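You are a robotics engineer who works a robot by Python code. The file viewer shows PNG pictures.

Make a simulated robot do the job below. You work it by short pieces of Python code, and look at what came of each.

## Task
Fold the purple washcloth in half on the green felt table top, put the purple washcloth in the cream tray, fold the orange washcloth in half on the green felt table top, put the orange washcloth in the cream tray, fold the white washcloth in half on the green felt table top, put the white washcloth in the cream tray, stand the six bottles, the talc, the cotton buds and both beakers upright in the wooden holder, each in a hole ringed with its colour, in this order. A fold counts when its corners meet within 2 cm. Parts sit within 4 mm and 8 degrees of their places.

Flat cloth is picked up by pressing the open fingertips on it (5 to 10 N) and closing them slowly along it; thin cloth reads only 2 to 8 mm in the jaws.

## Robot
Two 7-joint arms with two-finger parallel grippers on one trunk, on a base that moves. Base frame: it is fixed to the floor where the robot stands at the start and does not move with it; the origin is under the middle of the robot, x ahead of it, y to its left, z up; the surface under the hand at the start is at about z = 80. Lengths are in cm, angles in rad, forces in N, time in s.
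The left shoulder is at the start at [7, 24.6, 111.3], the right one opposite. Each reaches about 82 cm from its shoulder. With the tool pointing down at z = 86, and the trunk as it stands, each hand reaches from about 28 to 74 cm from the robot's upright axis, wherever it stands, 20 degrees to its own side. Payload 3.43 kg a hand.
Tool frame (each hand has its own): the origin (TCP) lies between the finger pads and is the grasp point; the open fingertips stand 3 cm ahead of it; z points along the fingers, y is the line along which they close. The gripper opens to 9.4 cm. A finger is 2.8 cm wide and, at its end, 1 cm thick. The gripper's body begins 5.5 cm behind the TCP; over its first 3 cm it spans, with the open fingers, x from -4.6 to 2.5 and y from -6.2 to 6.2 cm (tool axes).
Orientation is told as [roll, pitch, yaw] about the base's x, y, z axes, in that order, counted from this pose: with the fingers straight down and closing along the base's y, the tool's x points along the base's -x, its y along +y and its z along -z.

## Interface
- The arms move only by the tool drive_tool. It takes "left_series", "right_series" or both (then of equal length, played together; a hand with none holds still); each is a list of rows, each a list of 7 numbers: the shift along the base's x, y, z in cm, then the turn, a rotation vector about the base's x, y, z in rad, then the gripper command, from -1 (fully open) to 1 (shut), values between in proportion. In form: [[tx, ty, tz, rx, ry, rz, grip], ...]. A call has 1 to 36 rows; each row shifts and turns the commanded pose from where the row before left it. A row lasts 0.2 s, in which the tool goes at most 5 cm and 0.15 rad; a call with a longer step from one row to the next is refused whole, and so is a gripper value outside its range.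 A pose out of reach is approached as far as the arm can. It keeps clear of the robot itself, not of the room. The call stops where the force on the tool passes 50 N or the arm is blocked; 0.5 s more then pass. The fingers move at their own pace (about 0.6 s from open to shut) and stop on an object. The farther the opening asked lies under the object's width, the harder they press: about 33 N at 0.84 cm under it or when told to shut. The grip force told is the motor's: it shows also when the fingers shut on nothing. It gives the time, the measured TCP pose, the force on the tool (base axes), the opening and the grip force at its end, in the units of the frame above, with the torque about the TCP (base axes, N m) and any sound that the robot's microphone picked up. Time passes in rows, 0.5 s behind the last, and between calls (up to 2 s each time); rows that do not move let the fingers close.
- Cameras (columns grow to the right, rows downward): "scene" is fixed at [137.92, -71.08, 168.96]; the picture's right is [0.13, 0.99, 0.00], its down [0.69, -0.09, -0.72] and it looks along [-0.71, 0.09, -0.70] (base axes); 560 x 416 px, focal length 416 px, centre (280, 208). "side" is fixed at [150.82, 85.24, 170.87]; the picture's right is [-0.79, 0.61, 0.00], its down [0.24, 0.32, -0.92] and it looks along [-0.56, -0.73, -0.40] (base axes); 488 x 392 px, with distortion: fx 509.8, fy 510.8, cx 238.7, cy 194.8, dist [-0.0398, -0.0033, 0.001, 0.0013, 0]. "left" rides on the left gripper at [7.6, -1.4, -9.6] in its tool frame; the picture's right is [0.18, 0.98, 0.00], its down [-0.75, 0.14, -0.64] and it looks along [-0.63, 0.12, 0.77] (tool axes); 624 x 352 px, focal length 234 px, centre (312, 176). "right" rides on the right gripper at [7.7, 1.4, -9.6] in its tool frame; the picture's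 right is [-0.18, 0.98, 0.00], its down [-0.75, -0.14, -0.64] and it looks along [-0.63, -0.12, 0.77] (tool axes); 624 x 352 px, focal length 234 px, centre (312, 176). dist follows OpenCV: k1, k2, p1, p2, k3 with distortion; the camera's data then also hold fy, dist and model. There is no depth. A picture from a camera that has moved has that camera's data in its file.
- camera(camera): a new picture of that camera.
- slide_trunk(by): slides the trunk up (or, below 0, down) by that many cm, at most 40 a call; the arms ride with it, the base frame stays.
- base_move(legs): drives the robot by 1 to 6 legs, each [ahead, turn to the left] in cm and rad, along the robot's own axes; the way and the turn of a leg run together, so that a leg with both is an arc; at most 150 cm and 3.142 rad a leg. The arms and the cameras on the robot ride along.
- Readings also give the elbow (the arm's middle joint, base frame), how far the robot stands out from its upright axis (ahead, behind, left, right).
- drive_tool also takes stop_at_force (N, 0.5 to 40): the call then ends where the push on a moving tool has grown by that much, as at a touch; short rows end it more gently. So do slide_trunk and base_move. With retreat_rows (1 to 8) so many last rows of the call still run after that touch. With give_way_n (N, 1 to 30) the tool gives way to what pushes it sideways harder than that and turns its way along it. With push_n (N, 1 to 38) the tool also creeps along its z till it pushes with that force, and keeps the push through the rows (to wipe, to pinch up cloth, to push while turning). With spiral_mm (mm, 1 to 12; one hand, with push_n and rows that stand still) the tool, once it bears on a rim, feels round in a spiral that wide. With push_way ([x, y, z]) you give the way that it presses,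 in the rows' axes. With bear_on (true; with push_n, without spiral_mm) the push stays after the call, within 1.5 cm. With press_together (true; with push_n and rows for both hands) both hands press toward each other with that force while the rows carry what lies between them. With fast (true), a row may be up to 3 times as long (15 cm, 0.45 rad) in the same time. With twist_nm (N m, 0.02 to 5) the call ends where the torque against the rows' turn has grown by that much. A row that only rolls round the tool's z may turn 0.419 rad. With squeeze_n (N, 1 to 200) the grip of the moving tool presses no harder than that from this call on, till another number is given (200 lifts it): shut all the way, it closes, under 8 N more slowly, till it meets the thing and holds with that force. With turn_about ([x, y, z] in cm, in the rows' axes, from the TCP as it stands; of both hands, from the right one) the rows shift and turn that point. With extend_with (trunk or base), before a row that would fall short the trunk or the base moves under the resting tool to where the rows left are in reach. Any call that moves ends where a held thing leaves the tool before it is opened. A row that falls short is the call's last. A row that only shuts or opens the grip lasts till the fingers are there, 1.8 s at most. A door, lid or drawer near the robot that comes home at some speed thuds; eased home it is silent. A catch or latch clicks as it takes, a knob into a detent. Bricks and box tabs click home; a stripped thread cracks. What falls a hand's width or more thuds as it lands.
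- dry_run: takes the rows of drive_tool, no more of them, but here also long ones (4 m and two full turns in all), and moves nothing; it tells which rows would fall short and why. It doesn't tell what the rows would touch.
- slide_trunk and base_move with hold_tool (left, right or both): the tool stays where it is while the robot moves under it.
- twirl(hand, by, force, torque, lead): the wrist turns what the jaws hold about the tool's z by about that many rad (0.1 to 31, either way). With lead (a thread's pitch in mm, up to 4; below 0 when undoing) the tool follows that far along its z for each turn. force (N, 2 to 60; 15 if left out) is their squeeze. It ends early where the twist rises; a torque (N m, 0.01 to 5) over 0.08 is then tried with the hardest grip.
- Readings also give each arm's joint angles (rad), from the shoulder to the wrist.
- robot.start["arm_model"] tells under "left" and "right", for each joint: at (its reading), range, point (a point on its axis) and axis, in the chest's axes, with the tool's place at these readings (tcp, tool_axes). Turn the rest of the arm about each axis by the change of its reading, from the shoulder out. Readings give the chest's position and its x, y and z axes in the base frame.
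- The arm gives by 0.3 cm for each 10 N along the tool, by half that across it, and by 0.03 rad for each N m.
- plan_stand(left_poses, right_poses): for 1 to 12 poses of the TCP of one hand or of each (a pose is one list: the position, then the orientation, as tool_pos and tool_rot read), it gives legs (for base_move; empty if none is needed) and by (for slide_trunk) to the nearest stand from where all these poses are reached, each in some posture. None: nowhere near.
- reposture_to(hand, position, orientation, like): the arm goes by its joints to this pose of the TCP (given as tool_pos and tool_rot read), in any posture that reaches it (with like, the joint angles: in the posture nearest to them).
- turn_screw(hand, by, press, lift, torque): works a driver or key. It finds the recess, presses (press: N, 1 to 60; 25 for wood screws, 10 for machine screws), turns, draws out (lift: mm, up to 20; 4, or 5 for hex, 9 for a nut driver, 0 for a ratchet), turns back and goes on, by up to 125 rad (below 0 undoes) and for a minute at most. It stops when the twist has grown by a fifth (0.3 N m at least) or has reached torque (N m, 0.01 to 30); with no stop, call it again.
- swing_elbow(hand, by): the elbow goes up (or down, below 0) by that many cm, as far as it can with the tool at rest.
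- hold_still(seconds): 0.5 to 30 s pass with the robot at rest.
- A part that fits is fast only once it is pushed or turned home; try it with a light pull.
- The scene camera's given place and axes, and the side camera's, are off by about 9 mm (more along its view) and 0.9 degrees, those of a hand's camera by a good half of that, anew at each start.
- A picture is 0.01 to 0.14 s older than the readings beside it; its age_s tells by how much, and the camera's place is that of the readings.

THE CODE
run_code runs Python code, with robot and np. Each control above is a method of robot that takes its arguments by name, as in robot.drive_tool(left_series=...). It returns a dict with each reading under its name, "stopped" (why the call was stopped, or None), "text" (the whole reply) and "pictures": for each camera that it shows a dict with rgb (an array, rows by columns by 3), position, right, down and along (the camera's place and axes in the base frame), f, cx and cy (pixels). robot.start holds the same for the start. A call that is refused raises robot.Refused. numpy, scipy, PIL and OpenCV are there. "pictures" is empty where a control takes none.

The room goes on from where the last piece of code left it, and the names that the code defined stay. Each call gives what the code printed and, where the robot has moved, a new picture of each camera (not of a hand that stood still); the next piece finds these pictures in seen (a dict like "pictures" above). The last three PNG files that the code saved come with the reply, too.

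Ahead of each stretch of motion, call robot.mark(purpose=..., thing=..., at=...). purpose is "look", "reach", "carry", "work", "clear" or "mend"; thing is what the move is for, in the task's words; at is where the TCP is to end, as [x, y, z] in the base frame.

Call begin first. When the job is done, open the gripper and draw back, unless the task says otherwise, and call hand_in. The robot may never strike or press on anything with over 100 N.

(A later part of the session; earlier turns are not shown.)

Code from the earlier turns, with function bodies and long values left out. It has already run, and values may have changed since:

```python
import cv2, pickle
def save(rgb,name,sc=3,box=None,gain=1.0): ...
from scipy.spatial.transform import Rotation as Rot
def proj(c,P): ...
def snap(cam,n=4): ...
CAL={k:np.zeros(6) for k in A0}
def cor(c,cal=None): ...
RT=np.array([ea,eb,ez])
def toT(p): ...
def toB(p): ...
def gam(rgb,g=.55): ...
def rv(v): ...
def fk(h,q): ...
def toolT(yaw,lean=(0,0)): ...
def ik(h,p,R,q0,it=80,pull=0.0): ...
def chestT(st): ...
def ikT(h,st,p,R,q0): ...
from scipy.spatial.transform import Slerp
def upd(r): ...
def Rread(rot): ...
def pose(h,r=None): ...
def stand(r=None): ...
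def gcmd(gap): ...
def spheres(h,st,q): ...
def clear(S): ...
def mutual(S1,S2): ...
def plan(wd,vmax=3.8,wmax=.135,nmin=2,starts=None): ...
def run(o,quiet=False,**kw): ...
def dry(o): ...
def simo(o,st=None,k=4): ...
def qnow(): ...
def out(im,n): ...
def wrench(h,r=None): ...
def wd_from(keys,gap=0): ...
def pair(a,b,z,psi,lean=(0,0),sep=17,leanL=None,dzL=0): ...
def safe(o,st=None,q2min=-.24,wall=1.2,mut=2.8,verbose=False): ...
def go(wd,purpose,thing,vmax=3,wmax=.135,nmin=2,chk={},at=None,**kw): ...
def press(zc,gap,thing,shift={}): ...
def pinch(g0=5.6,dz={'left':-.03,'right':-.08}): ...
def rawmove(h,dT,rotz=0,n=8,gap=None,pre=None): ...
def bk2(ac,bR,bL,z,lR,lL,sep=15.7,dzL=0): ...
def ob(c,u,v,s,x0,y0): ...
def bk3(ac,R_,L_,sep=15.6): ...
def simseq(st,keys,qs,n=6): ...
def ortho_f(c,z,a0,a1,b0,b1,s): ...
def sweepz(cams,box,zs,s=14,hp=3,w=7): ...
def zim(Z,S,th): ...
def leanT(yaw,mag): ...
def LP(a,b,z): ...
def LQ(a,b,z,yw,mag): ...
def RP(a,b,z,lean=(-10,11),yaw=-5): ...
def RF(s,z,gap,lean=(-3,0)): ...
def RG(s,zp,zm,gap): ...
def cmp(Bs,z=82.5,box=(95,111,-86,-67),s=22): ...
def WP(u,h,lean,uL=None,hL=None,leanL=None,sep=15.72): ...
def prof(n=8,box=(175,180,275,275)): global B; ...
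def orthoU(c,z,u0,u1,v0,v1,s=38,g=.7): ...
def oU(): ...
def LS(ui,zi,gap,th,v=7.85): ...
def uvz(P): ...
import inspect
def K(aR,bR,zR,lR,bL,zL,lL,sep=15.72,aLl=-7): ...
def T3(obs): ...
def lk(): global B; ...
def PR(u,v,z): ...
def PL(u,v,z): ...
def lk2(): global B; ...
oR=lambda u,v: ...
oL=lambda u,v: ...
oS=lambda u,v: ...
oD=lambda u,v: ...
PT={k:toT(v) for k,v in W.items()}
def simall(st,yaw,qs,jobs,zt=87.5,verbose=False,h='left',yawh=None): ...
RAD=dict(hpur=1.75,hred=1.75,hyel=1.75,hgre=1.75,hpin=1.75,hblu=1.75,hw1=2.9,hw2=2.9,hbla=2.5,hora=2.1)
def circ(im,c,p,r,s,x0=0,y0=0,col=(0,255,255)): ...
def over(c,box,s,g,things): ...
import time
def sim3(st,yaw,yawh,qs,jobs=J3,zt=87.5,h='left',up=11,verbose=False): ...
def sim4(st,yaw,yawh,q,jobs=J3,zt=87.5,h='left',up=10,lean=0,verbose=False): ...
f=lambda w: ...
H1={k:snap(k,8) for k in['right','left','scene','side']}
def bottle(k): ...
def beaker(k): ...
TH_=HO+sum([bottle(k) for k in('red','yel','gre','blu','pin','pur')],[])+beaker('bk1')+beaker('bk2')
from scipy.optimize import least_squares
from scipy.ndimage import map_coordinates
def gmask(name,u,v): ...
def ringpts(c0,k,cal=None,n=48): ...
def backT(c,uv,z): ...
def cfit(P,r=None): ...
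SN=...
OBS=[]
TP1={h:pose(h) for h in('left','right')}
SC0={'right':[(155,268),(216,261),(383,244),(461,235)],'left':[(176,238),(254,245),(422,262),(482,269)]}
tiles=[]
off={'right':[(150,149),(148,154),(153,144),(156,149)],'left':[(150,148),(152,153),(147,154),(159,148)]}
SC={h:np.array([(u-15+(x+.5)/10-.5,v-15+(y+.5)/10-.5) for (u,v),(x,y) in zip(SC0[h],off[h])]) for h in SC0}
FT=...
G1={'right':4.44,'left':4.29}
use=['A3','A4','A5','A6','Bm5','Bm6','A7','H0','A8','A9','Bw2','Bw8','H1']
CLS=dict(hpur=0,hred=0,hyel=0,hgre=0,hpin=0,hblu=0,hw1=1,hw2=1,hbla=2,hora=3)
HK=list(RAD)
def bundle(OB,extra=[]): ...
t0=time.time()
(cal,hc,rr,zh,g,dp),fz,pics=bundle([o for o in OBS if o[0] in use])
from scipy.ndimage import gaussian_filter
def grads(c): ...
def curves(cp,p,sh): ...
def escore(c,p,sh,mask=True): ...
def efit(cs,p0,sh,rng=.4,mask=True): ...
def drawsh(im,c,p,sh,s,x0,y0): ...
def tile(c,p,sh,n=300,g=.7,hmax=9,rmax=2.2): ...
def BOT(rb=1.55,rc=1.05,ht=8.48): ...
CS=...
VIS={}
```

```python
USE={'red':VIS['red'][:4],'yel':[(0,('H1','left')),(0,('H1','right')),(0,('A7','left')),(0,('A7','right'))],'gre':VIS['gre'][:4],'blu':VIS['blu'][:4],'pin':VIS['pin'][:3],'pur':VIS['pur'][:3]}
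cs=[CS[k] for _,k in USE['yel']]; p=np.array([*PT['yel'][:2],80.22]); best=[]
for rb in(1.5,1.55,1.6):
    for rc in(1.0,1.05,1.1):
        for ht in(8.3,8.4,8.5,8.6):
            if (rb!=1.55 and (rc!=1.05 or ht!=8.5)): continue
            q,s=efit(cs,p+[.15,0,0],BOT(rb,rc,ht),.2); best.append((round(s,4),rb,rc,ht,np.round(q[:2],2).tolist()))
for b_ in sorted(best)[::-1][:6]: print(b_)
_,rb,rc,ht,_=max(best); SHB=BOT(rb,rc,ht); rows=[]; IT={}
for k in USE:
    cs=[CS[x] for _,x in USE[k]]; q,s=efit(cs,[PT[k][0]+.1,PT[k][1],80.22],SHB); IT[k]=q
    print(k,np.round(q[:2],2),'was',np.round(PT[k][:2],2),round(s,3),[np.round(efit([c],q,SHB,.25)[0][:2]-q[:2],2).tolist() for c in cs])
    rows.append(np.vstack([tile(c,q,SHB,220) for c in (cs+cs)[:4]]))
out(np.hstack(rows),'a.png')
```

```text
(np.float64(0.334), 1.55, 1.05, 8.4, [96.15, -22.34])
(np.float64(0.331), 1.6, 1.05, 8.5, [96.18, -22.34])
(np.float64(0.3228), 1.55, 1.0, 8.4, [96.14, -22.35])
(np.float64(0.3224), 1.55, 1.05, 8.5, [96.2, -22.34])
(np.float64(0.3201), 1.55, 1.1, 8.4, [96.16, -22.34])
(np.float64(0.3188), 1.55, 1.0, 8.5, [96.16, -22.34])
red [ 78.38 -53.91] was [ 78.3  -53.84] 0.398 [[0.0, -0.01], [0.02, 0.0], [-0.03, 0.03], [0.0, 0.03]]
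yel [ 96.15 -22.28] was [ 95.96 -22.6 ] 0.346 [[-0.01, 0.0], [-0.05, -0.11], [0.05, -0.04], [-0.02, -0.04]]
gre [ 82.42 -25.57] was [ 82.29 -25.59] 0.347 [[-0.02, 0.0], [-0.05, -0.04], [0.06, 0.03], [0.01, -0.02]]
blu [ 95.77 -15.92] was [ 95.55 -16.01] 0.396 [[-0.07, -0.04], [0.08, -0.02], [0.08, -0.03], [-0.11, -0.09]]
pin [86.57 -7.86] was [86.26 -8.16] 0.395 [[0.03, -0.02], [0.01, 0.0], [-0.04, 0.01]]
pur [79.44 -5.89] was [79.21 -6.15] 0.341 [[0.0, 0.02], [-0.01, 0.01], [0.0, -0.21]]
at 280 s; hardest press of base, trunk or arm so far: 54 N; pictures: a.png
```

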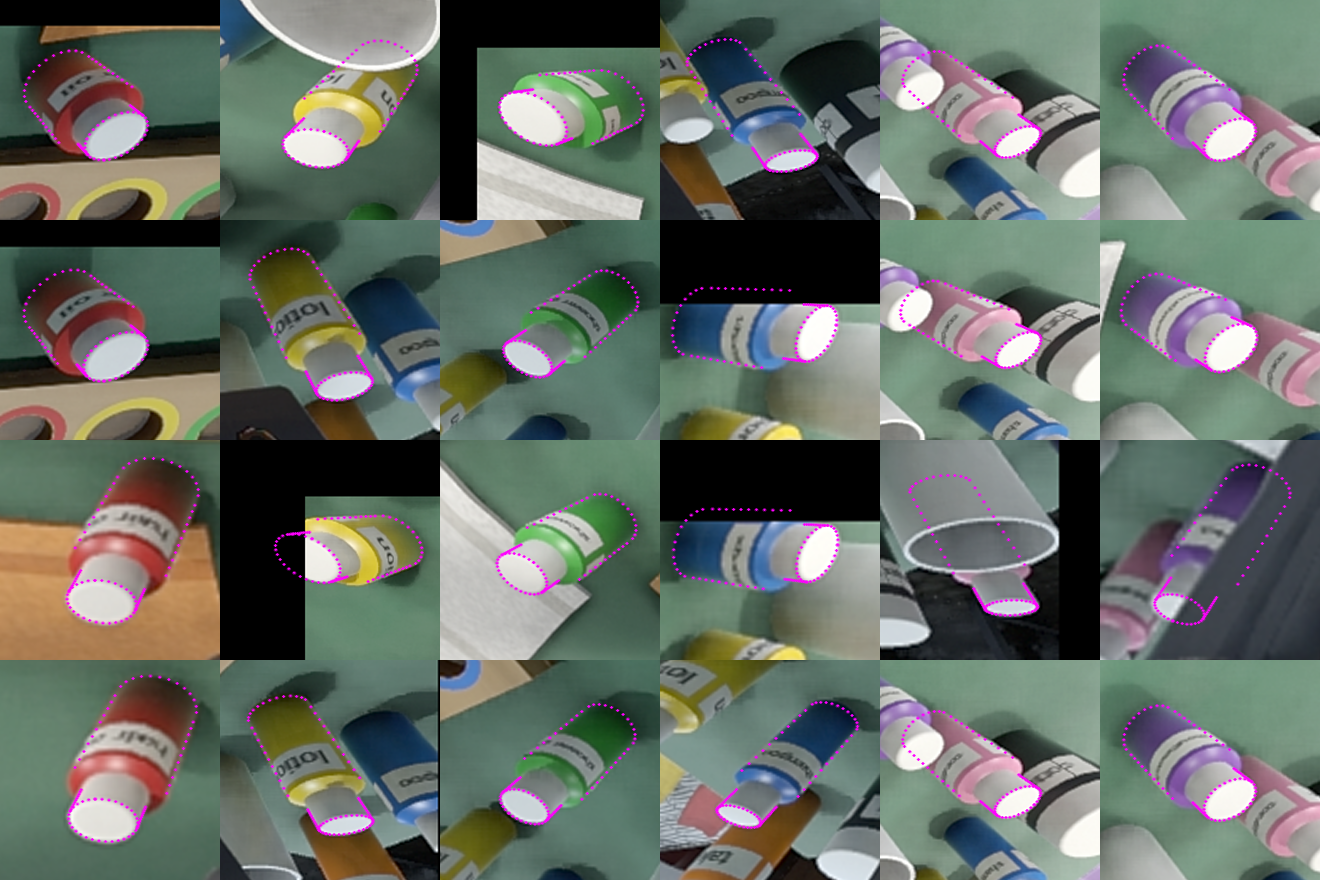

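```python
ZG=87.0
def V3(p,z): return np.array([p[0],p[1],z],float)
def rowsgrip(o,h,gap):
    r_,ps=o[h]; return (np.vstack([r_,[0,0,0,0,0,0,gcmd(gap)]]),ps+[ps[-1]])
def go2(wd,purpose,thing,vmax=3.5,wmax=.13,nmin=2,chk={},shut=None,at=None,dryonly=False,**kw):
    o=plan(wd,vmax=vmax,wmax=wmax,nmin=nmin)
    if shut: o={h:rowsgrip(o,h,0 if h==shut else (1-o[h][0][-1,6])*4.7) for h in o}
    if not safe(o,**chk): simo(o,k=2); return None
    if 'every row' not in dry(o): return None
    if dryonly: return o
    h=next(iter(wd)); robot.mark(purpose=purpose,thing=thing,at=toB(wd[h][-1][1] if at is None else at).tolist())
    return run(o,**kw)
p=IT['red']; R=toolT(30)
wd={'right':[(.42,np.array([81.6,-51.2,94.4]),R,5.5),(.6,V3(p+[.25,.2,0],92.8),R,5.5),(.75,V3(p,90.4),R,5.5),(1,V3(p,ZG),R,5.5)]}
r=go2(wd,'reach','red bottle',vmax=3.2,shut='right',squeeze_n=15)
if r:
    print(r['right_grasp_force']); G0={'right':cor(snap('right',4))}; save(gam(G0['right']['rgb'],.65),'a.png',2)
```

```text
safe True {'q2': -0.08, 'wall': 5.5, 'rail': 8.9, 'mut': 4.2, 'e': 0.0, 'q4': 1.41}
dry: 18 rows; every row is in reach
t 285.5 stopped: None stand [ 40.2 -41.    1.1 117.4]
  left tcp [107.311 -31.888  93.87 ] tip [107.998 -32.402  90.995] gap 4.29 F [ 5.611 -0.521  5.7  ] M [ 0.404  0.942 -0.04 ] el [ 75.3 -12.4 122. ] q [ 1.787  0.197  0.939  0.99  -0.735 -1.096 -1.726] {'wall': '49.5body', 'rail': '56.5sh'}
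  right tcp [ 78.433 -53.98   87.04 ] tip [ 78.434 -53.963  84.04 ] gap 3.13 F [-0.93   0.161  0.5  ] M [-0.053 -0.108  0.04 ] el [ 70.9 -70.9 134.1] q [ 2.288  0.25   0.463  2.166 -1.033 -0.623  0.939] {'wall': '8.2el', 'rail': '9.1sh'}
  > right joints allow a turn about the tool's z of: [3.142, -4.189] / hardest press of base, trunk or arm so far: 54 N / stops so far: 1
12.5
at 286 s; hardest press of base, trunk or arm so far: 54 N; pictures: scene, right, side, a.png
```

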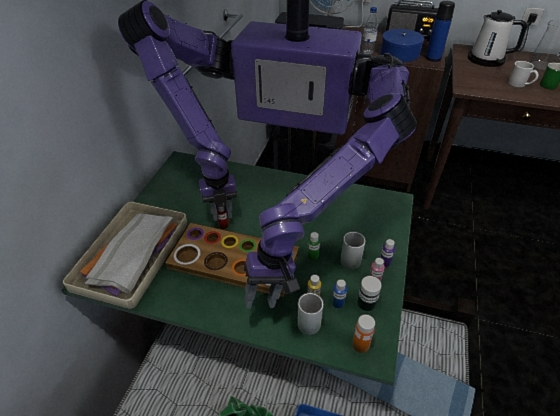

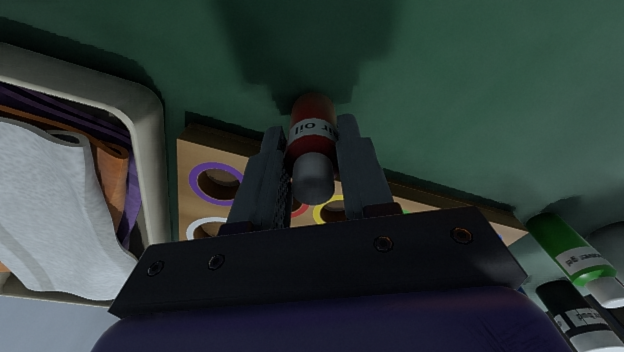

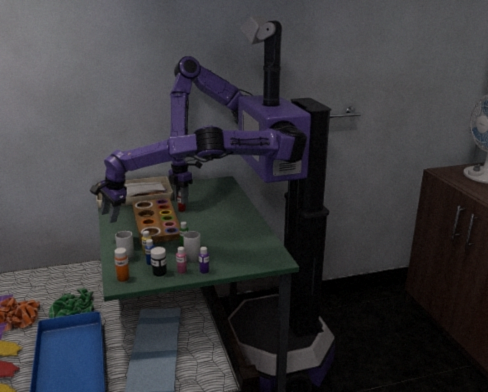

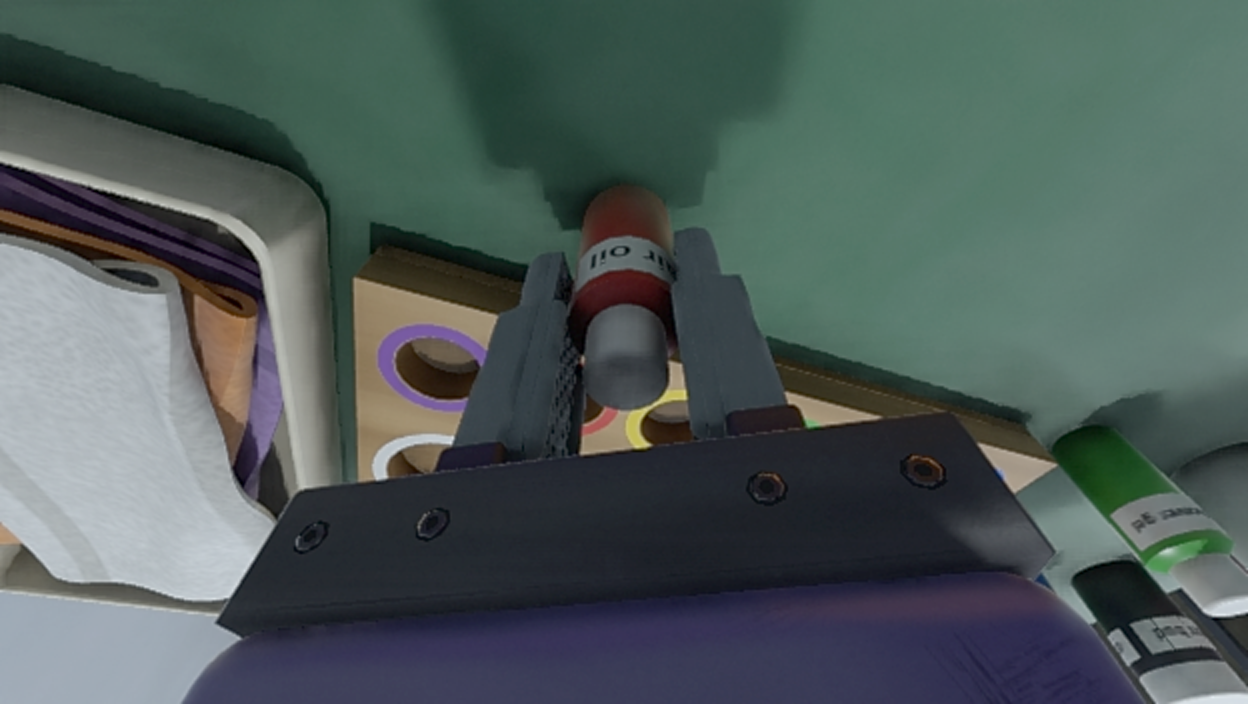

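```python
SHH=dict(top=[(8.4,1.05)],sides=[(.3,1.58,3,1.58),(7.1,1.05,8.4,1.05)],base=[(0,1.58)])
def inhand(h,k,sh,c=None,hmax=9,rmax=2.2,name='a.png'):
    c=c or cor(snap(h,6)); p,R=pose(h); q,s=efit([c],[p[0],p[1],80.22],sh,.4,mask=False)
    qb,_=efit([c],q,dict(base=sh['base'],sides=sh['sides'][:1]),.2,mask=False); qt,_=efit([c],q,dict(top=sh['top'],sides=sh['sides'][1:]),.2,mask=False)
    o=R.T@(q-p); print(k,'at',np.round(q[:2],2),'planned',np.round(IT[k][:2],2),'foot in tool',np.round(o,2),'foot-fit',np.round(qb[:2]-q[:2],2),'top-fit',np.round(qt[:2]-q[:2],2))
    out(tile(c,q,sh,700,.6,hmax,rmax),name); return dict(o=o,ax=R.T@[0,0,1.],c=c)
HD=inhand('right','red',SHH)
```

```text
red at [ 78.4  -54.06] planned [ 78.38 -53.91] foot in tool [ 0.09 -0.09  6.82] foot-fit [-0.07  0.07] top-fit [0.01 0.  ]
at 286 s; hardest press of base, trunk or arm so far: 54 N; pictures: a.png
```

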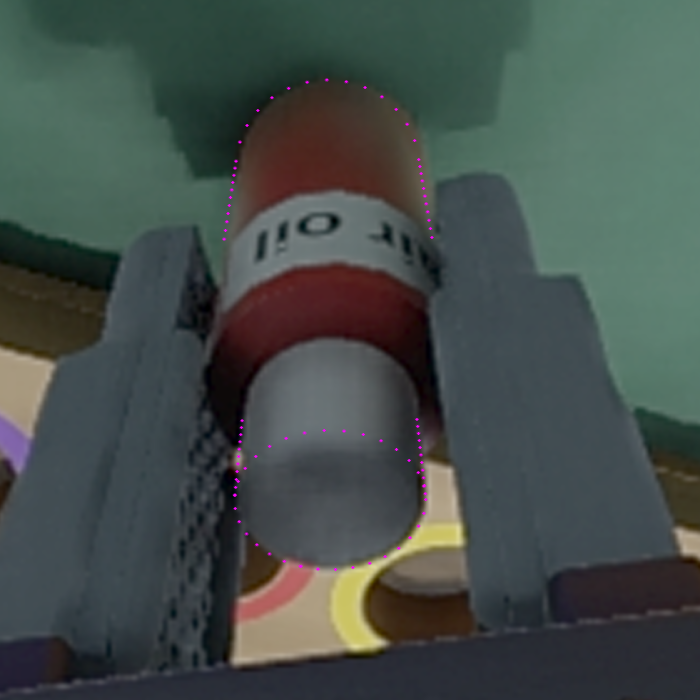

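```python
HD['o']=np.array([.1,-.03,6.82])
def holdR(h,hd,yaw):
    "tool rotation of this yaw that keeps the held thing upright"
    R=toolT(yaw); a=R@hd['ax']; return rv(np.cross(a,[0,0,1.]))@R
def footP(hd,R,p,z): return V3(p,z)-R@hd['o']
def hover(h,hd,ho,sh,hmax=9,rmax=3,n=700):
    c=cor(snap(h,6)); p,R=pose(h); ft=p+R@hd['o']; q,s=efit([c],ft,sh,.3,mask=False)
    print('foot (reckoned)',np.round(ft,2),'seen',np.round(q[:2],2),'hole',np.round(PT[ho][:2],2))
    for k in RAD:
        uv=ringpts(c,k)
        if len(uv)>=14:
            x,e=cfit(backT(c,uv,zh),rr[CLS[k]])
            if e<.04: print('  ring',k,len(uv),np.round(x[:2]-PT[k][:2],2),end='')
    sh2=dict(sh); im=tile(c,V3(PT[ho],ft[2]),sh,n,.6,hmax,rmax); 
    uv=proj(c,np.array([[PT[ho][0]+x,PT[ho][1]+y,ft[2]+z] for x in(-rmax,rmax) for y in(-rmax,rmax) for z in(0,hmax)])@RT); m=(uv.min(0)+uv.max(0))/2; w=(uv.max(0)-uv.min(0)).max(); x0,y0=m-w/2
    for r_ in(RAD[ho],rr[CLS[ho]]): circ(im,c,PT[ho],r_,n/w,x0,y0)
    out(im,'a.png'); return c,q
R=holdR('right',HD,30); p0,_=pose('right'); f0=p0+R@HD['o']; hp=PT['hred']
wd={'right':[(.27,footP(HD,R,f0+(hp-f0)*.02,83.2),R,0),(.55,footP(HD,R,f0+(hp-f0)*.45,84.7),R,0),(.82,footP(HD,R,f0+(hp-f0)*.95,84.2),R,0),(1,footP(HD,R,hp,83.15),R,0)]}
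r=go2(wd,'carry','red bottle',vmax=2.0)
if r: c,q=hover('right',HD,'hred',SHH)
```

```text
safe True {'q2': 0.25, 'wall': 5.3, 'rail': 9.0, 'mut': 19.7, 'e': 0.01, 'q4': 1.92}
dry: 11 rows; every row is in reach
t 288.1 stopped: None stand [ 40.2 -41.    1.1 117.4]
  left tcp [107.329 -31.88   93.86 ] tip [108.017 -32.394  90.985] gap 4.29 F [ 5.423 -0.058  5.8  ] M [ 0.354  0.933 -0.06 ] el [ 75.3 -12.4 122. ] q [ 1.789  0.197  0.939  0.99  -0.735 -1.096 -1.724] {'wall': '49.5body', 'rail': '56.5sh'}
  right tcp [ 85.901 -54.155  90.   ] tip [ 85.902 -54.137  87.   ] gap 3.1 F [-0.871 -0.247 -0.2  ] M [ 0.016 -0.145  0.04 ] el [ 71.3 -73.3 132.5] q [ 2.232  0.34   0.545  1.925 -0.806 -0.864  0.728] {'wall': '5.9el', 'rail': '9.0sh'}
  > right joints allow a turn about the tool's z of: [3.142, -4.189] / hardest press of base, trunk or arm so far: 54 N / stops so far: 1
foot (reckoned) [ 85.83 -54.19  83.18] seen [ 85.87 -54.19] hole [ 85.83 -54.19]
  ring hpur 32 [-0.01  0.  ]  ring hred 18 [ 0.04 -0.03]  ring hpin 48 [-0.02 -0.02]  ring hblu 48 [-0.02 -0.01]
at 288 s; hardest press of base, trunk or arm so far: 54 N; pictures: scene, right, side, a.png
```

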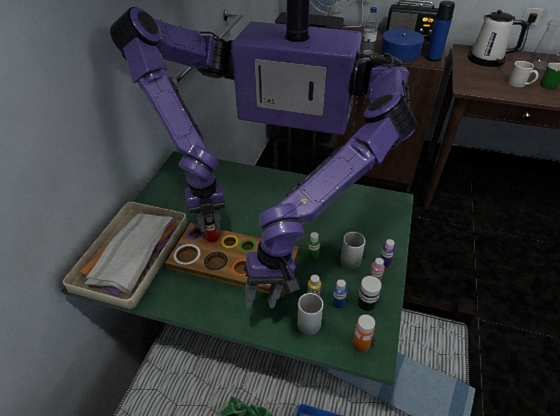

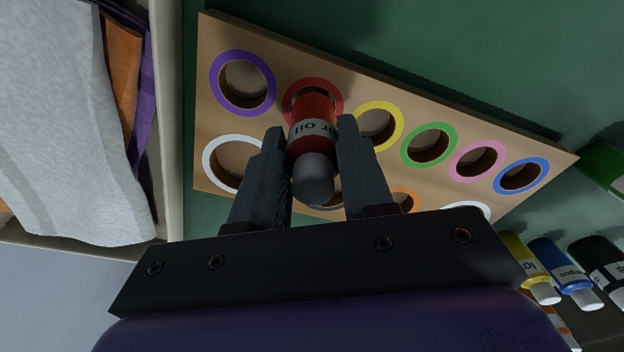

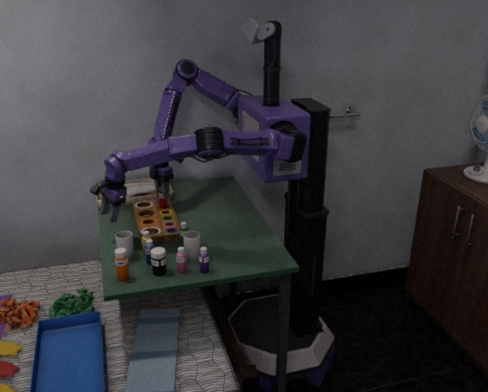

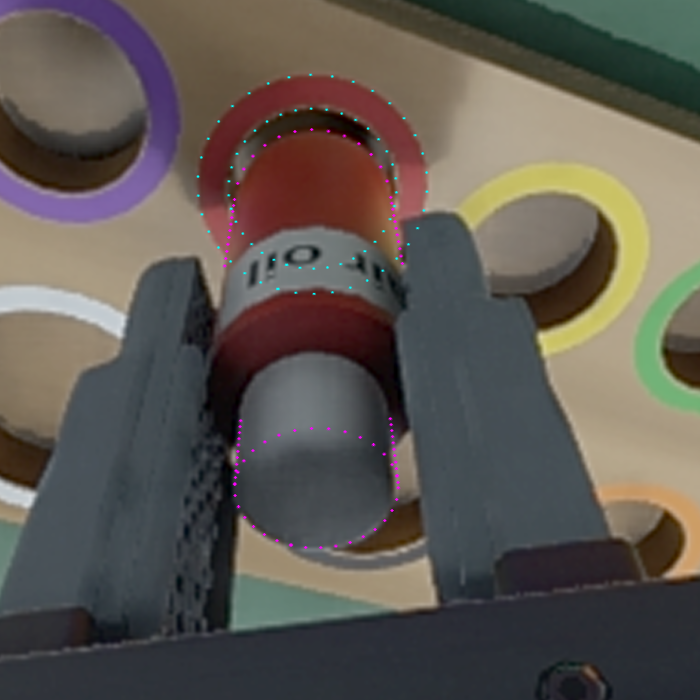

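```python
def insert(h,hd,ho,thing,dxy=(0,0),zend=80.3,zslow=81.1,F=3.5):
    p,R=pose(h); ft=p+R@hd['o']; n=int(np.ceil((ft[2]-zslow)/.5)); m=int(np.ceil((zslow-zend)/.14))
    dz=[(zslow-ft[2])/n]*n+[(zend-zslow)/m]*m
    rows=[[*toB(np.array([*(dxy if i==0 else (0,0)),z])),0,0,0,1] for i,z in enumerate(dz)]
    robot.mark(purpose='carry',thing=thing,at=toB(p+[dxy[0],dxy[1],zend-ft[2]]).tolist()); w0=wrench(h)
    r=upd(robot.drive_tool(**{h+'_series':rows},stop_at_force=F)); p,R=pose(h)
    print('t',r['t'],'stopped:',r['stopped'],'foot',np.round(p+R@hd['o'],2),'dF',np.round(wrench(h)-w0,2),'gap',r[h+'_finger_gap'],r[h+'_grasp_force'],[l for l in r['text'].split('\n') if 'sound' in l]); return r
r=insert('right',HD,'hred','red bottle')
```

```text
t 290.0 stopped: stopped in row 7 (right hand): the force on the tool changed by as much as was asked; the commanded pose now lies on the row's line, as far along as the tool got foot [ 85.81 -54.19  81.01] dF [ 1.04  0.64  0.3  -0.08  0.22 -0.05] gap 3.1 16.1 []
at 290 s; hardest press of base, trunk or arm so far: 54 N; pictures: scene, right, side
```

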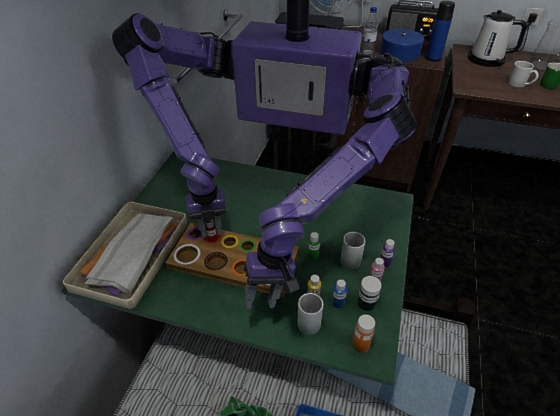

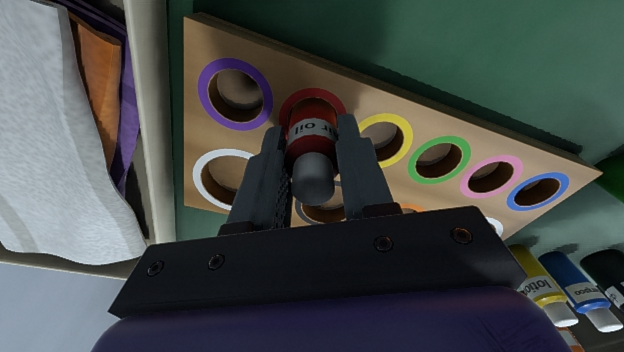

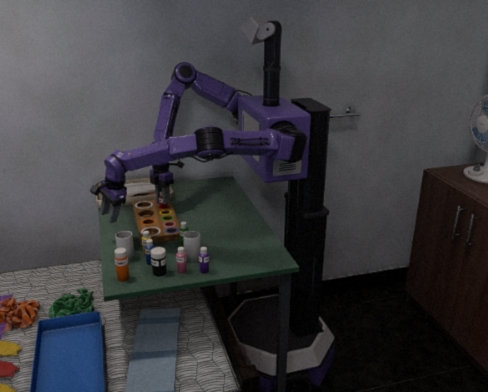

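```python
c=cor(snap('right',8)); box=(190,45,470,190); s=5
im=cv2.resize(gam(c['rgb'][box[1]:box[3],box[0]:box[2]],.5),None,fx=s,fy=s,interpolation=cv2.INTER_CUBIC).copy()
for k in('hpur','hyel','hgre'):
    for z,col in((81.0,(0,255,255)),(80.6,(255,0,255))): circ(im,c,V3(PT[k],z),1.75,s,box[0],box[1],col)
out(im,'a.png')
```

```text
at 290 s; hardest press of base, trunk or arm so far: 54 N; pictures: a.png
```

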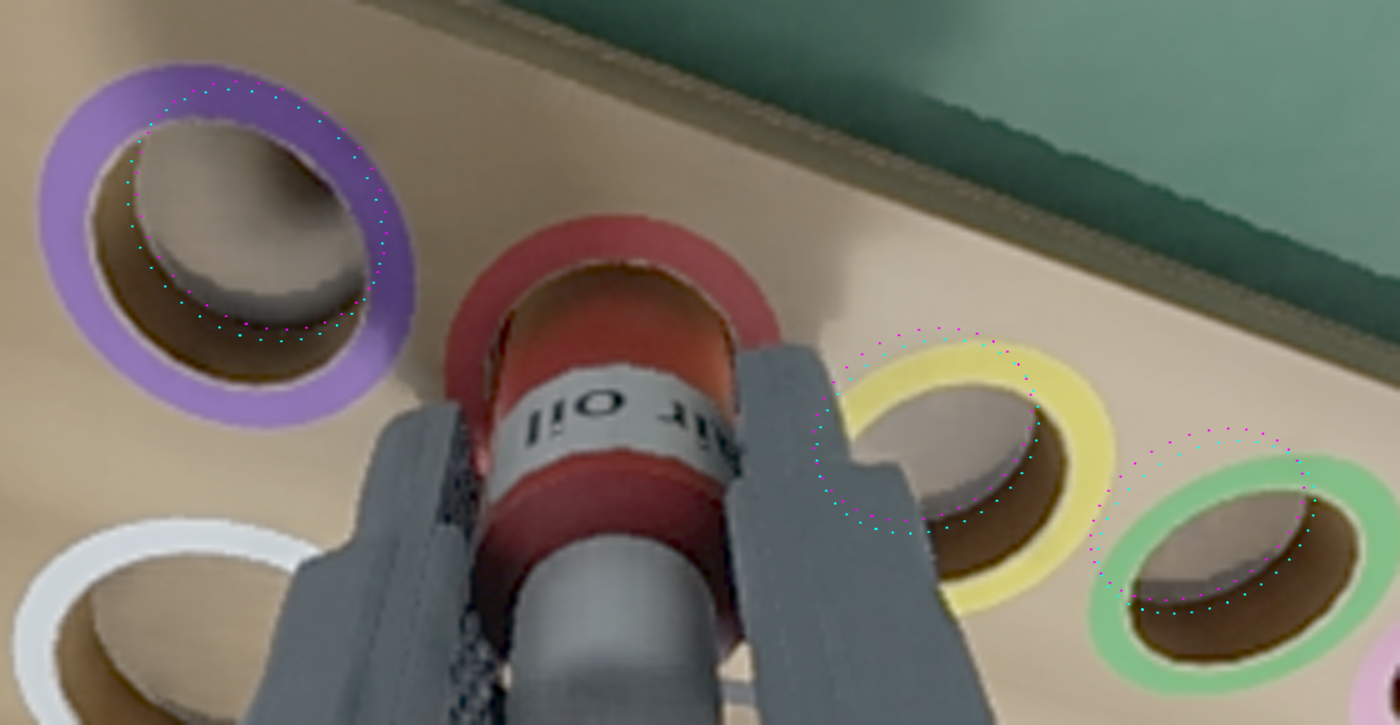

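```python
print(wrench('right'))
def finish(h,hd,thing,zend=80.5,F=6,step=.12):
    p,R=pose(h); ft=p+R@hd['o']; m=max(2,int(np.ceil((ft[2]-zend)/step)))
    robot.mark(purpose='carry',thing=thing,at=toB(p+[0,0,zend-ft[2]]).tolist()); w0=wrench(h)
    r=upd(robot.drive_tool(**{h+'_series':[[0,0,(zend-ft[2])/m,0,0,0,1]]*m},stop_at_force=F)); p,R=pose(h)
    print('t',r['t'],'stopped:',r['stopped'],'foot',np.round(p+R@hd['o'],2),'dF',np.round(wrench(h)-w0,2),'gap',r[h+'_finger_gap'],r[h+'_grasp_force'],[l for l in r['text'].split('\n') if 'sound' in l]); return r
r=finish('right',HD,'red bottle'); print(wrench('right'))
```

```text
[ 0.165  0.391  0.1   -0.062  0.072 -0.01 ]
t 291.5 stopped: stopped in row 5 (right hand): the force on the tool changed by as much as was asked; the commanded pose now lies on the row's line, as far along as the tool got foot [ 85.82 -54.2   81.01] dF [ 0.04 -0.63  0.5   0.07 -0.08  0.01] gap 3.1 16.0 []
[ 0.206 -0.24   0.6    0.004 -0.009  0.   ]
at 291 s; hardest press of base, trunk or arm so far: 54 N; pictures: scene, side
```

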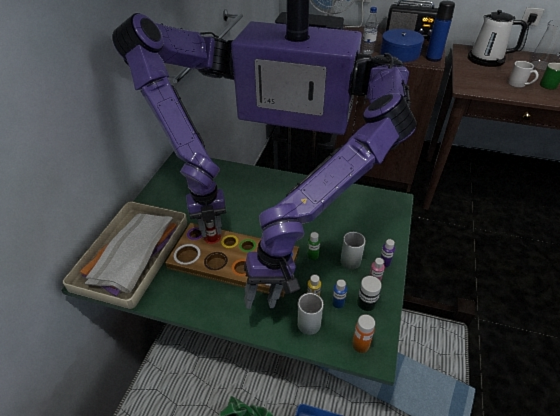

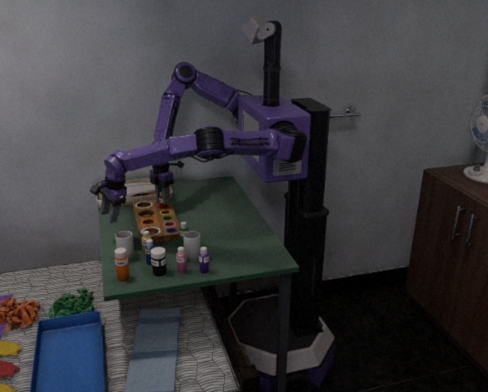

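```python
def arcscore(c,k,z,r,rtop):
    gx,gy=grads(c); p=PT[k]; t=np.linspace(0,2*np.pi,97); A=np.c_[p[0]+r*np.cos(t),p[1]+r*np.sin(t),np.full(97,z)]; cp=toT(c['position'])
    M=(A[:-1]+A[1:])/2; s=(zh-M[:,2])/(cp[2]-M[:,2]); X=M+(cp-M)*s[:,None]; vis=np.linalg.norm(X[:,:2]-p[:2],axis=1)<rtop-.25 if z<zh-.1 else np.ones(96,bool)
    u=proj(c,A@RT); m=(u[:-1]+u[1:])/2; d=u[1:]-u[:-1]; d/=np.linalg.norm(d,axis=1)[:,None]; vis&=(m[:,0]>1)&(m[:,0]<622)&(m[:,1]>1)&(m[:,1]<200)
    if vis.sum()<8: return 0
    m=m[vis]; d=d[vis]; gn=np.stack([map_coordinates(gx[j],m.T[::-1],order=1)*d[:,1]-map_coordinates(gy[j],m.T[::-1],order=1)*d[:,0] for j in range(3)])
    return np.sqrt(np.linalg.norm(gn,axis=0)).mean()
for cs,ks in (([(c,'hpur'),(c,'hgre'),(c,'hpin'),(CS['H0','right'],'hpur'),(CS['Bm5','right'],'hpur'),(CS['Bm5','right'],'hred'),(CS['A7','right'],'hgre')],1.75),([(CS['H1','right'],'hw2'),(CS['H0','right'],'hw1'),(CS['H0','left'],'hw1'),(CS['Bm5','right'],'hw1')],2.9),([(CS['H1','right'],'hora'),(CS['A7','right'],'hora')],2.1),([(CS['H1','right'],'hbla'),(CS['H0','left'],'hbla'),(CS['H0','right'],'hbla')],2.5)):
    top=max((sum(arcscore(cc,k,zh,r,ks) for cc,k in cs),round(r,3)) for r in np.arange(ks-.2,ks+.12,.01))
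    sc=sorted([(round(sum(arcscore(cc,k,z,r,ks) for cc,k in cs)/len(cs),4),round(z,2),round(r,2)) for z in np.arange(80.3,81.3,.05) for r in np.arange(ks-.25,ks+.08,.03)])[::-1]
    print(cs[0][1],'top r',top[1],'floor',[tuple(map(float,x)) for x in sc[:4]])
c2=cor(snap('right',8)); p,R=pose('right'); ft=p+R@HD['o']
for dz in(-.4,-.2,0,.2): print(dz,efit([c2],ft+[0,0,dz],dict(top=SHH['top'],sides=SHH['sides'][1:]),.4,mask=False))
save(gam(c2['rgb'],.5),'a.png',9,(250,70,380,210))
```

```text
hpur top r 1.73 floor [(0.2481, 80.7, 1.74), (0.2468, 80.75, 1.71), (0.2442, 80.7, 1.71), (0.2438, 80.75, 1.68)]
hw2 top r 2.95 floor [(0.2966, 80.75, 2.92), (0.2954, 80.7, 2.95), (0.2919, 80.8, 2.89), (0.2918, 80.75, 2.95)]
hora top r 2.12 floor [(0.2661, 80.65, 2.18), (0.2654, 80.7, 2.15), (0.2634, 80.6, 2.18), (0.263, 80.8, 2.12)]
hbla top r 2.5 floor [(0.3128, 80.7, 2.55), (0.3106, 80.75, 2.52), (0.3101, 80.8, 2.49), (0.3098, 80.7, 2.58)]
-0.4 (array([ 86.274, -54.037,  80.61 ]), np.float64(0.27117304866565256))
-0.2 (array([ 86.064, -54.134,  80.81 ]), np.float64(0.2926477932711627))
0 (array([ 85.871, -54.231,  81.01 ]), np.float64(0.29590590188026067))
0.2 (array([ 85.728, -54.277,  81.21 ]), np.float64(0.28445289434331394))
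at 291 s; hardest press of base, trunk or arm so far: 54 N; pictures: a.png
```

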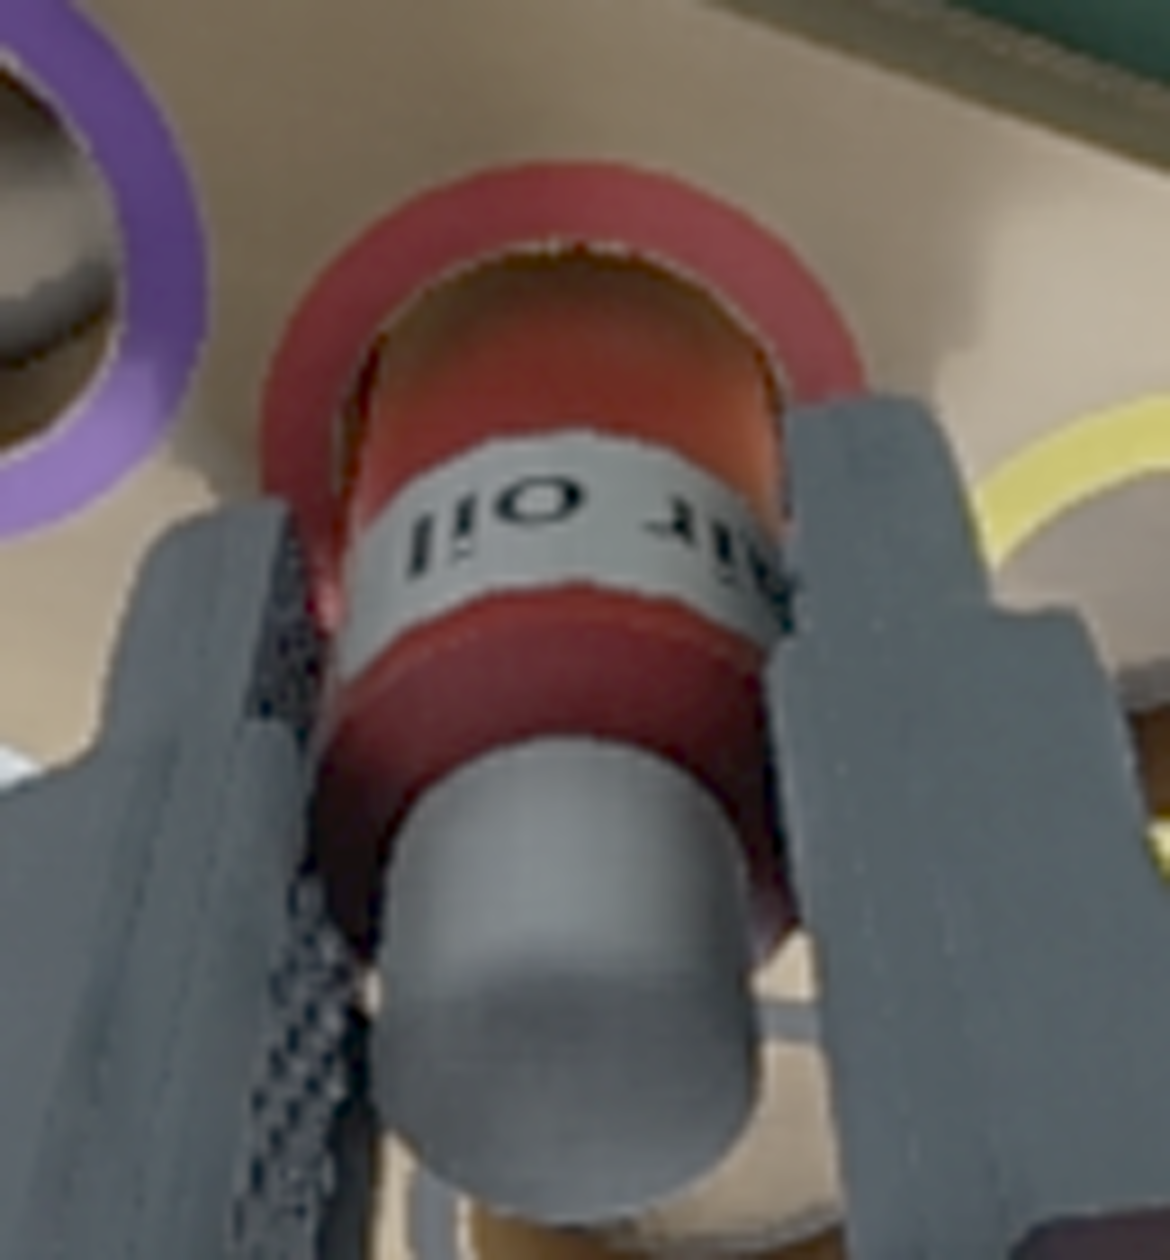

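```python
stB=stand(); stC=(stB[0],stB[1],-13.0,stB[3]); qs=qnow()
def track(h,st,q,keys,step=4):
    for k0,k1 in zip(keys[:-1],keys[1:]):
        n=max(2,int(np.linalg.norm(k1[0]-k0[0])/step)); sl=Slerp([0,1],Rot.from_matrix([k0[1],k1[1]]))
        for t in np.linspace(0,1,n+1)[1:]: q,e,_=ikT(h,st,k0[0]*(1-t)+k1[0]*t,sl(t).as_matrix(),q)
    return q
LS_=[]
for st_,k in((stB,'hyel'),(stC,'hpur'),(stC,'hw1'),(stC,'hbla')):
    for z in(87.6,97):
        c_,Rc_=chestT(st_); P,Rr,_,_=fk('left',qs['left'])
        q=track('left',st_,qs['left'],[(Rc_@P+c_,Rc_@Rr),(V3(PT['yel'],97),toolT(-90)),(V3(PT[k],97),toolT(-100)),(V3(PT[k],z),toolT(-100))]); LS_.append((st_,spheres('left',st_,q)))
p,R=pose('right'); out_=[]
for a in(70,74,78,82):
    for b in(-60,-64,-68):
        for z in(97,102):
            for y in(10,30,50):
                q=track('right',stB,qs['right'],[(p,R),(p+[0,0,6],R),(np.array([a,b,z],float),toolT(y))])
                wl=min(clear(spheres('right',s,q))['wall'][0] for s in(stB,stC)); mu=min(mutual(S,spheres('right',s,q))[0] for s,S in LS_)
                out_.append((round(min(wl,mu-3),1),a,b,z,y,wl,mu,np.round(q,2).tolist()))
for x in sorted(out_)[::-1][:8]: print(x)
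```

```text
(np.float64(-2.8), 74, -60, 97, 10, np.float64(-2.8), np.float64(5.0), [2.77, 0.5, 0.32, 2.45, -0.77, -0.81, 1.06])
(np.float64(-3.2), 78, -60, 97, 10, np.float64(-3.2), np.float64(2.4), [2.67, 0.5, 0.35, 2.31, -0.73, -0.87, 1.0])
(np.float64(-3.4), 82, -60, 97, 10, np.float64(-3.4), np.float64(0.6), [2.58, 0.49, 0.39, 2.16, -0.68, -0.93, 0.94])
(np.float64(-3.8), 82, -60, 102, 10, np.float64(-3.8), np.float64(1.2), [2.7, 0.53, 0.42, 2.16, -0.54, -1.09, 0.94])
(np.float64(-3.9), 78, -60, 102, 10, np.float64(-3.9), np.float64(3.3), [2.81, 0.56, 0.39, 2.31, -0.57, -1.05, 0.99])
(np.float64(-4.0), 74, -60, 102, 10, np.float64(-4.0), np.float64(5.8), [2.91, 0.58, 0.36, 2.45, -0.58, -1.02, 1.03])
(np.float64(-5.1), 74, -60, 97, 30, np.float64(-5.1), np.float64(5.0), [2.73, 0.59, 0.36, 2.45, -0.84, -0.9, 0.81])
(np.float64(-5.3), 82, -60, 97, 30, np.float64(-5.3), np.float64(0.6), [2.54, 0.57, 0.44, 2.16, -0.75, -1.0, 0.68])
at 291 s; hardest press of base, trunk or arm so far: 54 N; pictures: none, as the robot has not moved
```

```python
def swivel(h,st,q,q2):
    c_,Rc_=chestT(st); P,Rr,_,_=fk(h,q); q=q.copy()
    for _ in range(200):
        if abs(q[1]-q2)<.01: break
        P1,R1,pts,axs=fk(h,q); J=np.vstack([np.cross(axs,P1-pts).T,20*axs.T]); n=np.linalg.svd(J)[2][-1]; n*=np.sign(n[1]*(q2-q[1])); q1,_=ik(h,P,Rr,q+n*.03)
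        if abs(q1[1]-q2)>=abs(q[1]-q2): break
        q=q1
    return q
for hd in(-9,-11,-13):
    stC=(stB[0],stB[1],hd,stB[3]); LS_=[]; ql=[]
    for st_,k in((stB,'hyel'),(stC,'hpur'),(stC,'hw1'),(stC,'hbla')):
        for z in(87.6,97):
            c_,Rc_=chestT(st_); P,Rr,_,_=fk('left',qs['left'])
            q=track('left',st_,qs['left'],[(Rc_@P+c_,Rc_@Rr),(V3(PT['yel'],97),toolT(-90)),(V3(PT[k],97),toolT(-100)),(V3(PT[k],z),toolT(-100))]); LS_.append((st_,spheres('left',st_,q))); ql.append(round(q[1],2))
    out_=[]
    for a in(74,78,82,86,90):
        for b in(-62,-65,-68):
            for y in(-30,0,30):
                q=track('right',stB,qs['right'],[(p,R),(p+[0,0,6],R),(np.array([a,b,96.]),toolT(y))])
                for sw in(0,1):
                    if sw: q=swivel('right',stB,q,0.0)
                    wl=min(clear(spheres('right',s,q))['wall'] for s in(stB,stC)); mu=min(mutual(S,spheres('right',s,q))[0] for s,S in LS_)
                    out_.append((float(round(min(wl[0],mu-2),1)),sw,a,b,y,'%.1f%s'%wl,float(mu),np.round(q,2).tolist()))
    print(hd,np.array(ql))
    for sw in(0,1):
        for x in sorted([x for x in out_ if x[1]==sw])[::-1][:3]: print('  ',x)
```

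```text
-9 [-0.28 -0.19 -0.35 -0.28 -0.35 -0.29 -0.1  -0.04]
   (1.8, 0, 74, -62, -30, '1.8el', 6.2, [2.82, 0.34, 0.19, 2.46, -0.64, -0.63, 1.5])
   (1.3, 0, 78, -62, -30, '1.3el', 3.5, [2.73, 0.35, 0.21, 2.32, -0.59, -0.7, 1.46])
   (-0.0, 0, 74, -65, -30, '-0.0el', 8.4, [2.86, 0.41, 0.07, 2.47, -0.68, -0.65, 1.43])
   (6.7, 1, 74, -65, 30, '9.3body', 8.7, [2.88, 0.01, 0.0, 2.47, 0.09, -0.47, -0.37])
   (6.7, 1, 74, -65, 0, '9.1body', 8.7, [2.88, 0.0, 0.0, 2.47, 0.11, -0.47, 0.15])
   (6.5, 1, 74, -68, -30, '6.5wr', 10.6, [2.87, 0.0, -0.11, 2.47, 0.19, -0.47, 0.49])
-11 [-0.28 -0.19 -0.31 -0.24 -0.29 -0.24 -0.06  0.  ]
   (1.3, 0, 74, -62, -30, '1.3el', 6.2, [2.82, 0.34, 0.19, 2.46, -0.64, -0.63, 1.5])
   (0.8, 0, 78, -62, -30, '0.8el', 3.7, [2.73, 0.35, 0.21, 2.32, -0.59, -0.7, 1.46])
   (0.2, 0, 82, -62, -30, '0.3el', 2.2, [2.64, 0.36, 0.24, 2.17, -0.54, -0.77, 1.41])
   (6.8, 1, 74, -65, 30, '8.2body', 8.8, [2.88, 0.01, 0.0, 2.47, 0.09, -0.47, -0.37])
   (6.8, 1, 74, -65, 0, '8.1body', 8.8, [2.88, 0.0, 0.0, 2.47, 0.11, -0.47, 0.15])
   (6.4, 1, 74, -65, -30, '8.5wr', 8.4, [2.88, 0.0, -0.0, 2.47, 0.11, -0.47, 0.66])
-13 [-0.28 -0.19 -0.27 -0.19 -0.24 -0.19 -0.01  0.05]
   (1.0, 0, 74, -62, -30, '1.0el', 6.2, [2.82, 0.34, 0.19, 2.46, -0.64, -0.63, 1.5])
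   (0.3, 0, 78, -62, -30, '0.3el', 3.7, [2.73, 0.35, 0.21, 2.32, -0.59, -0.7, 1.46])
   (-0.2, 0, 82, -62, -30, '-0.2el', 2.2, [2.64, 0.36, 0.24, 2.17, -0.54, -0.77, 1.41])
   (6.8, 1, 74, -65, 30, '7.2body', 8.8, [2.88, 0.01, 0.0, 2.47, 0.09, -0.47, -0.37])
   (6.8, 1, 74, -65, 0, '7.2body', 8.8, [2.88, 0.0, 0.0, 2.47, 0.11, -0.47, 0.15])
   (6.4, 1, 74, -65, -30, '7.5wr', 8.4, [2.88, 0.0, -0.0, 2.47, 0.11, -0.47, 0.66])
at 291 s; hardest press of base, trunk or arm so far: 54 N; pictures: none, as the robot has not moved
```

```python
p,R=pose('right')
wd={'right':[(.1,p,R,4.6),(.16,p+[0,0,.3],R,5.2),(.45,p+[-.1,-.1,6.0],R,5.2),(.68,np.array([82.3,-58.3,96.3]),toolT(18),5.2),(1,np.array([77,-65.5,96.5]),toolT(0),5.2)]}
r=go2(wd,'clear','red bottle',vmax=3.0,chk=dict(wall=2))
def placed(k,ho,sh,cams,n=400,hmax=9,rmax=2.6,zf=80.72):
    cs=[cor(snap(x,6)) for x in cams]; o=[]
    for dz in(-.3,0,.3):
        q,s=efit(cs,V3(PT[ho],zf+dz),sh,.4); o.append((round(s,3),dz,np.round(q[:2]-PT[ho][:2],2).tolist()))
    print(k,'score,dz,offset',o); out(np.hstack([tile(c,V3(PT[ho],zf),sh,n,.7,hmax,rmax) for c in cs]),'a.png'); return cs
SHP=dict(top=[(8.45,1.05)],sides=[(2.2,1.58,6,1.58),(7.1,1.05,8.45,1.05)])
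if r: cs=placed('red','hred',SHP,['right','scene','side'])
```

```text
safe False {'q2': 0.31, 'wall': -1.7, 'rail': 9.0, 'mut': 19.6, 'e': 0.01, 'q4': 1.9}
0 r e0.0 q2 0.31 q4 1.90 q7 0.73 el[ 72 -72 132] w7el r9sh 20.0 wr wr
0 r e0.0 q2 0.31 q4 1.90 q7 0.73 el[ 72 -72 132] w7el r9sh 20.0 wr wr
0 r e0.0 q2 0.34 q4 1.93 q7 0.72 el[ 71 -73 133] w6el r9sh 19.7 wr wr
0 r e0.0 q2 0.38 q4 1.97 q7 0.75 el[ 69 -74 135] w5el r9sh 20.2 wr wr
0 r e0.0 q2 0.47 q4 2.15 q7 0.88 el[ 65 -77 138] w2el r10sh 25.6 wr wr
0 r e0.0 q2 0.55 q4 2.30 q7 0.99 el[ 61 -80 139] w-0el r10sh 31.0 wr wr
0 r e0.0 q2 0.58 q4 2.37 q7 1.03 el[ 59 -81 139] w-2el r10sh 34.0 wr wr
at 291 s; hardest press of base, trunk or arm so far: 54 N; pictures: none, as the robot has not moved
```

```python
wd={'right':[(.2,p,R,4.6),(.32,p+[0,0,.3],R,5.2),(1,p+[-.3,-.4,9.2],R,5.2)]}
r=go2(wd,'clear','red bottle',vmax=3.0,chk=dict(wall=2))
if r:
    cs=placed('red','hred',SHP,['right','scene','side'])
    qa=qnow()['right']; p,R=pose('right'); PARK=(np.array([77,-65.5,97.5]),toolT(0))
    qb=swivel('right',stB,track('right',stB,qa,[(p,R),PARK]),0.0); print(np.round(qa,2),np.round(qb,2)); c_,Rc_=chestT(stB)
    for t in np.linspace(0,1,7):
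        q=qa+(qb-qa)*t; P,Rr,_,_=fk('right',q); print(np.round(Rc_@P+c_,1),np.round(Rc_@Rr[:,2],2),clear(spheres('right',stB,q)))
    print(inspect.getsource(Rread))
```

```text
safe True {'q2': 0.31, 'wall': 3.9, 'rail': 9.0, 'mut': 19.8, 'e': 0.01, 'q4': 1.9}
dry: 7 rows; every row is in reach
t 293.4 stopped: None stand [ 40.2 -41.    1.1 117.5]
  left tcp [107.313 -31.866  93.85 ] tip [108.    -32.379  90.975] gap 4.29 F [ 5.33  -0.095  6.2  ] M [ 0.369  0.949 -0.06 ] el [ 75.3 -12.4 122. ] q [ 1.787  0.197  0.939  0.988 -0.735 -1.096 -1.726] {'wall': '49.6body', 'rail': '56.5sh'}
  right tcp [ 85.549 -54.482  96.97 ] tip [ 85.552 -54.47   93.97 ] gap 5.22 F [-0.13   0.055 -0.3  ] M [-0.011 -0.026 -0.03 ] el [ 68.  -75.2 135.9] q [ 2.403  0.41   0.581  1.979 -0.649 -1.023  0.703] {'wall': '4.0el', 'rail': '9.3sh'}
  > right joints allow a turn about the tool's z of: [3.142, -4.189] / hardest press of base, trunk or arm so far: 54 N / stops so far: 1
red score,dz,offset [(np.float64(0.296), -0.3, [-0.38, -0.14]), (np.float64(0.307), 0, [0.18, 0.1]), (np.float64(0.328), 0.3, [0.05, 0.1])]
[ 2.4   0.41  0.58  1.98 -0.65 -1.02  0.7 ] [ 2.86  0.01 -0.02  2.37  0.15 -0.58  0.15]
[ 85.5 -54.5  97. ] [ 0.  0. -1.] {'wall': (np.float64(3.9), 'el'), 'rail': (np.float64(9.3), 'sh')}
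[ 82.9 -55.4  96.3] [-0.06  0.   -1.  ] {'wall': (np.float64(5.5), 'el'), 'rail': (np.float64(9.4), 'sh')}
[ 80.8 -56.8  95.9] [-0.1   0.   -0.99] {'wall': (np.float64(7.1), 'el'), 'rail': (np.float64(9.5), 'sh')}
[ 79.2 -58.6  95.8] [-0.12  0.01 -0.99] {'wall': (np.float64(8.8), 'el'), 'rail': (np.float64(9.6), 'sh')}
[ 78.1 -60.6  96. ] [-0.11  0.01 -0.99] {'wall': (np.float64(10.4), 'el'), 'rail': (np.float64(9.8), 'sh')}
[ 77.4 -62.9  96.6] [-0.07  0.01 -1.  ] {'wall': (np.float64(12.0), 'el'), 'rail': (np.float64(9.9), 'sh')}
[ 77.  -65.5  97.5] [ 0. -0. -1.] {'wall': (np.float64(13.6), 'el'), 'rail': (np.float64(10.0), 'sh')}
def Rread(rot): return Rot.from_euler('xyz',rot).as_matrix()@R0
at 293 s; hardest press of base, trunk or arm so far: 54 N; pictures: scene, right, side, a.png
```

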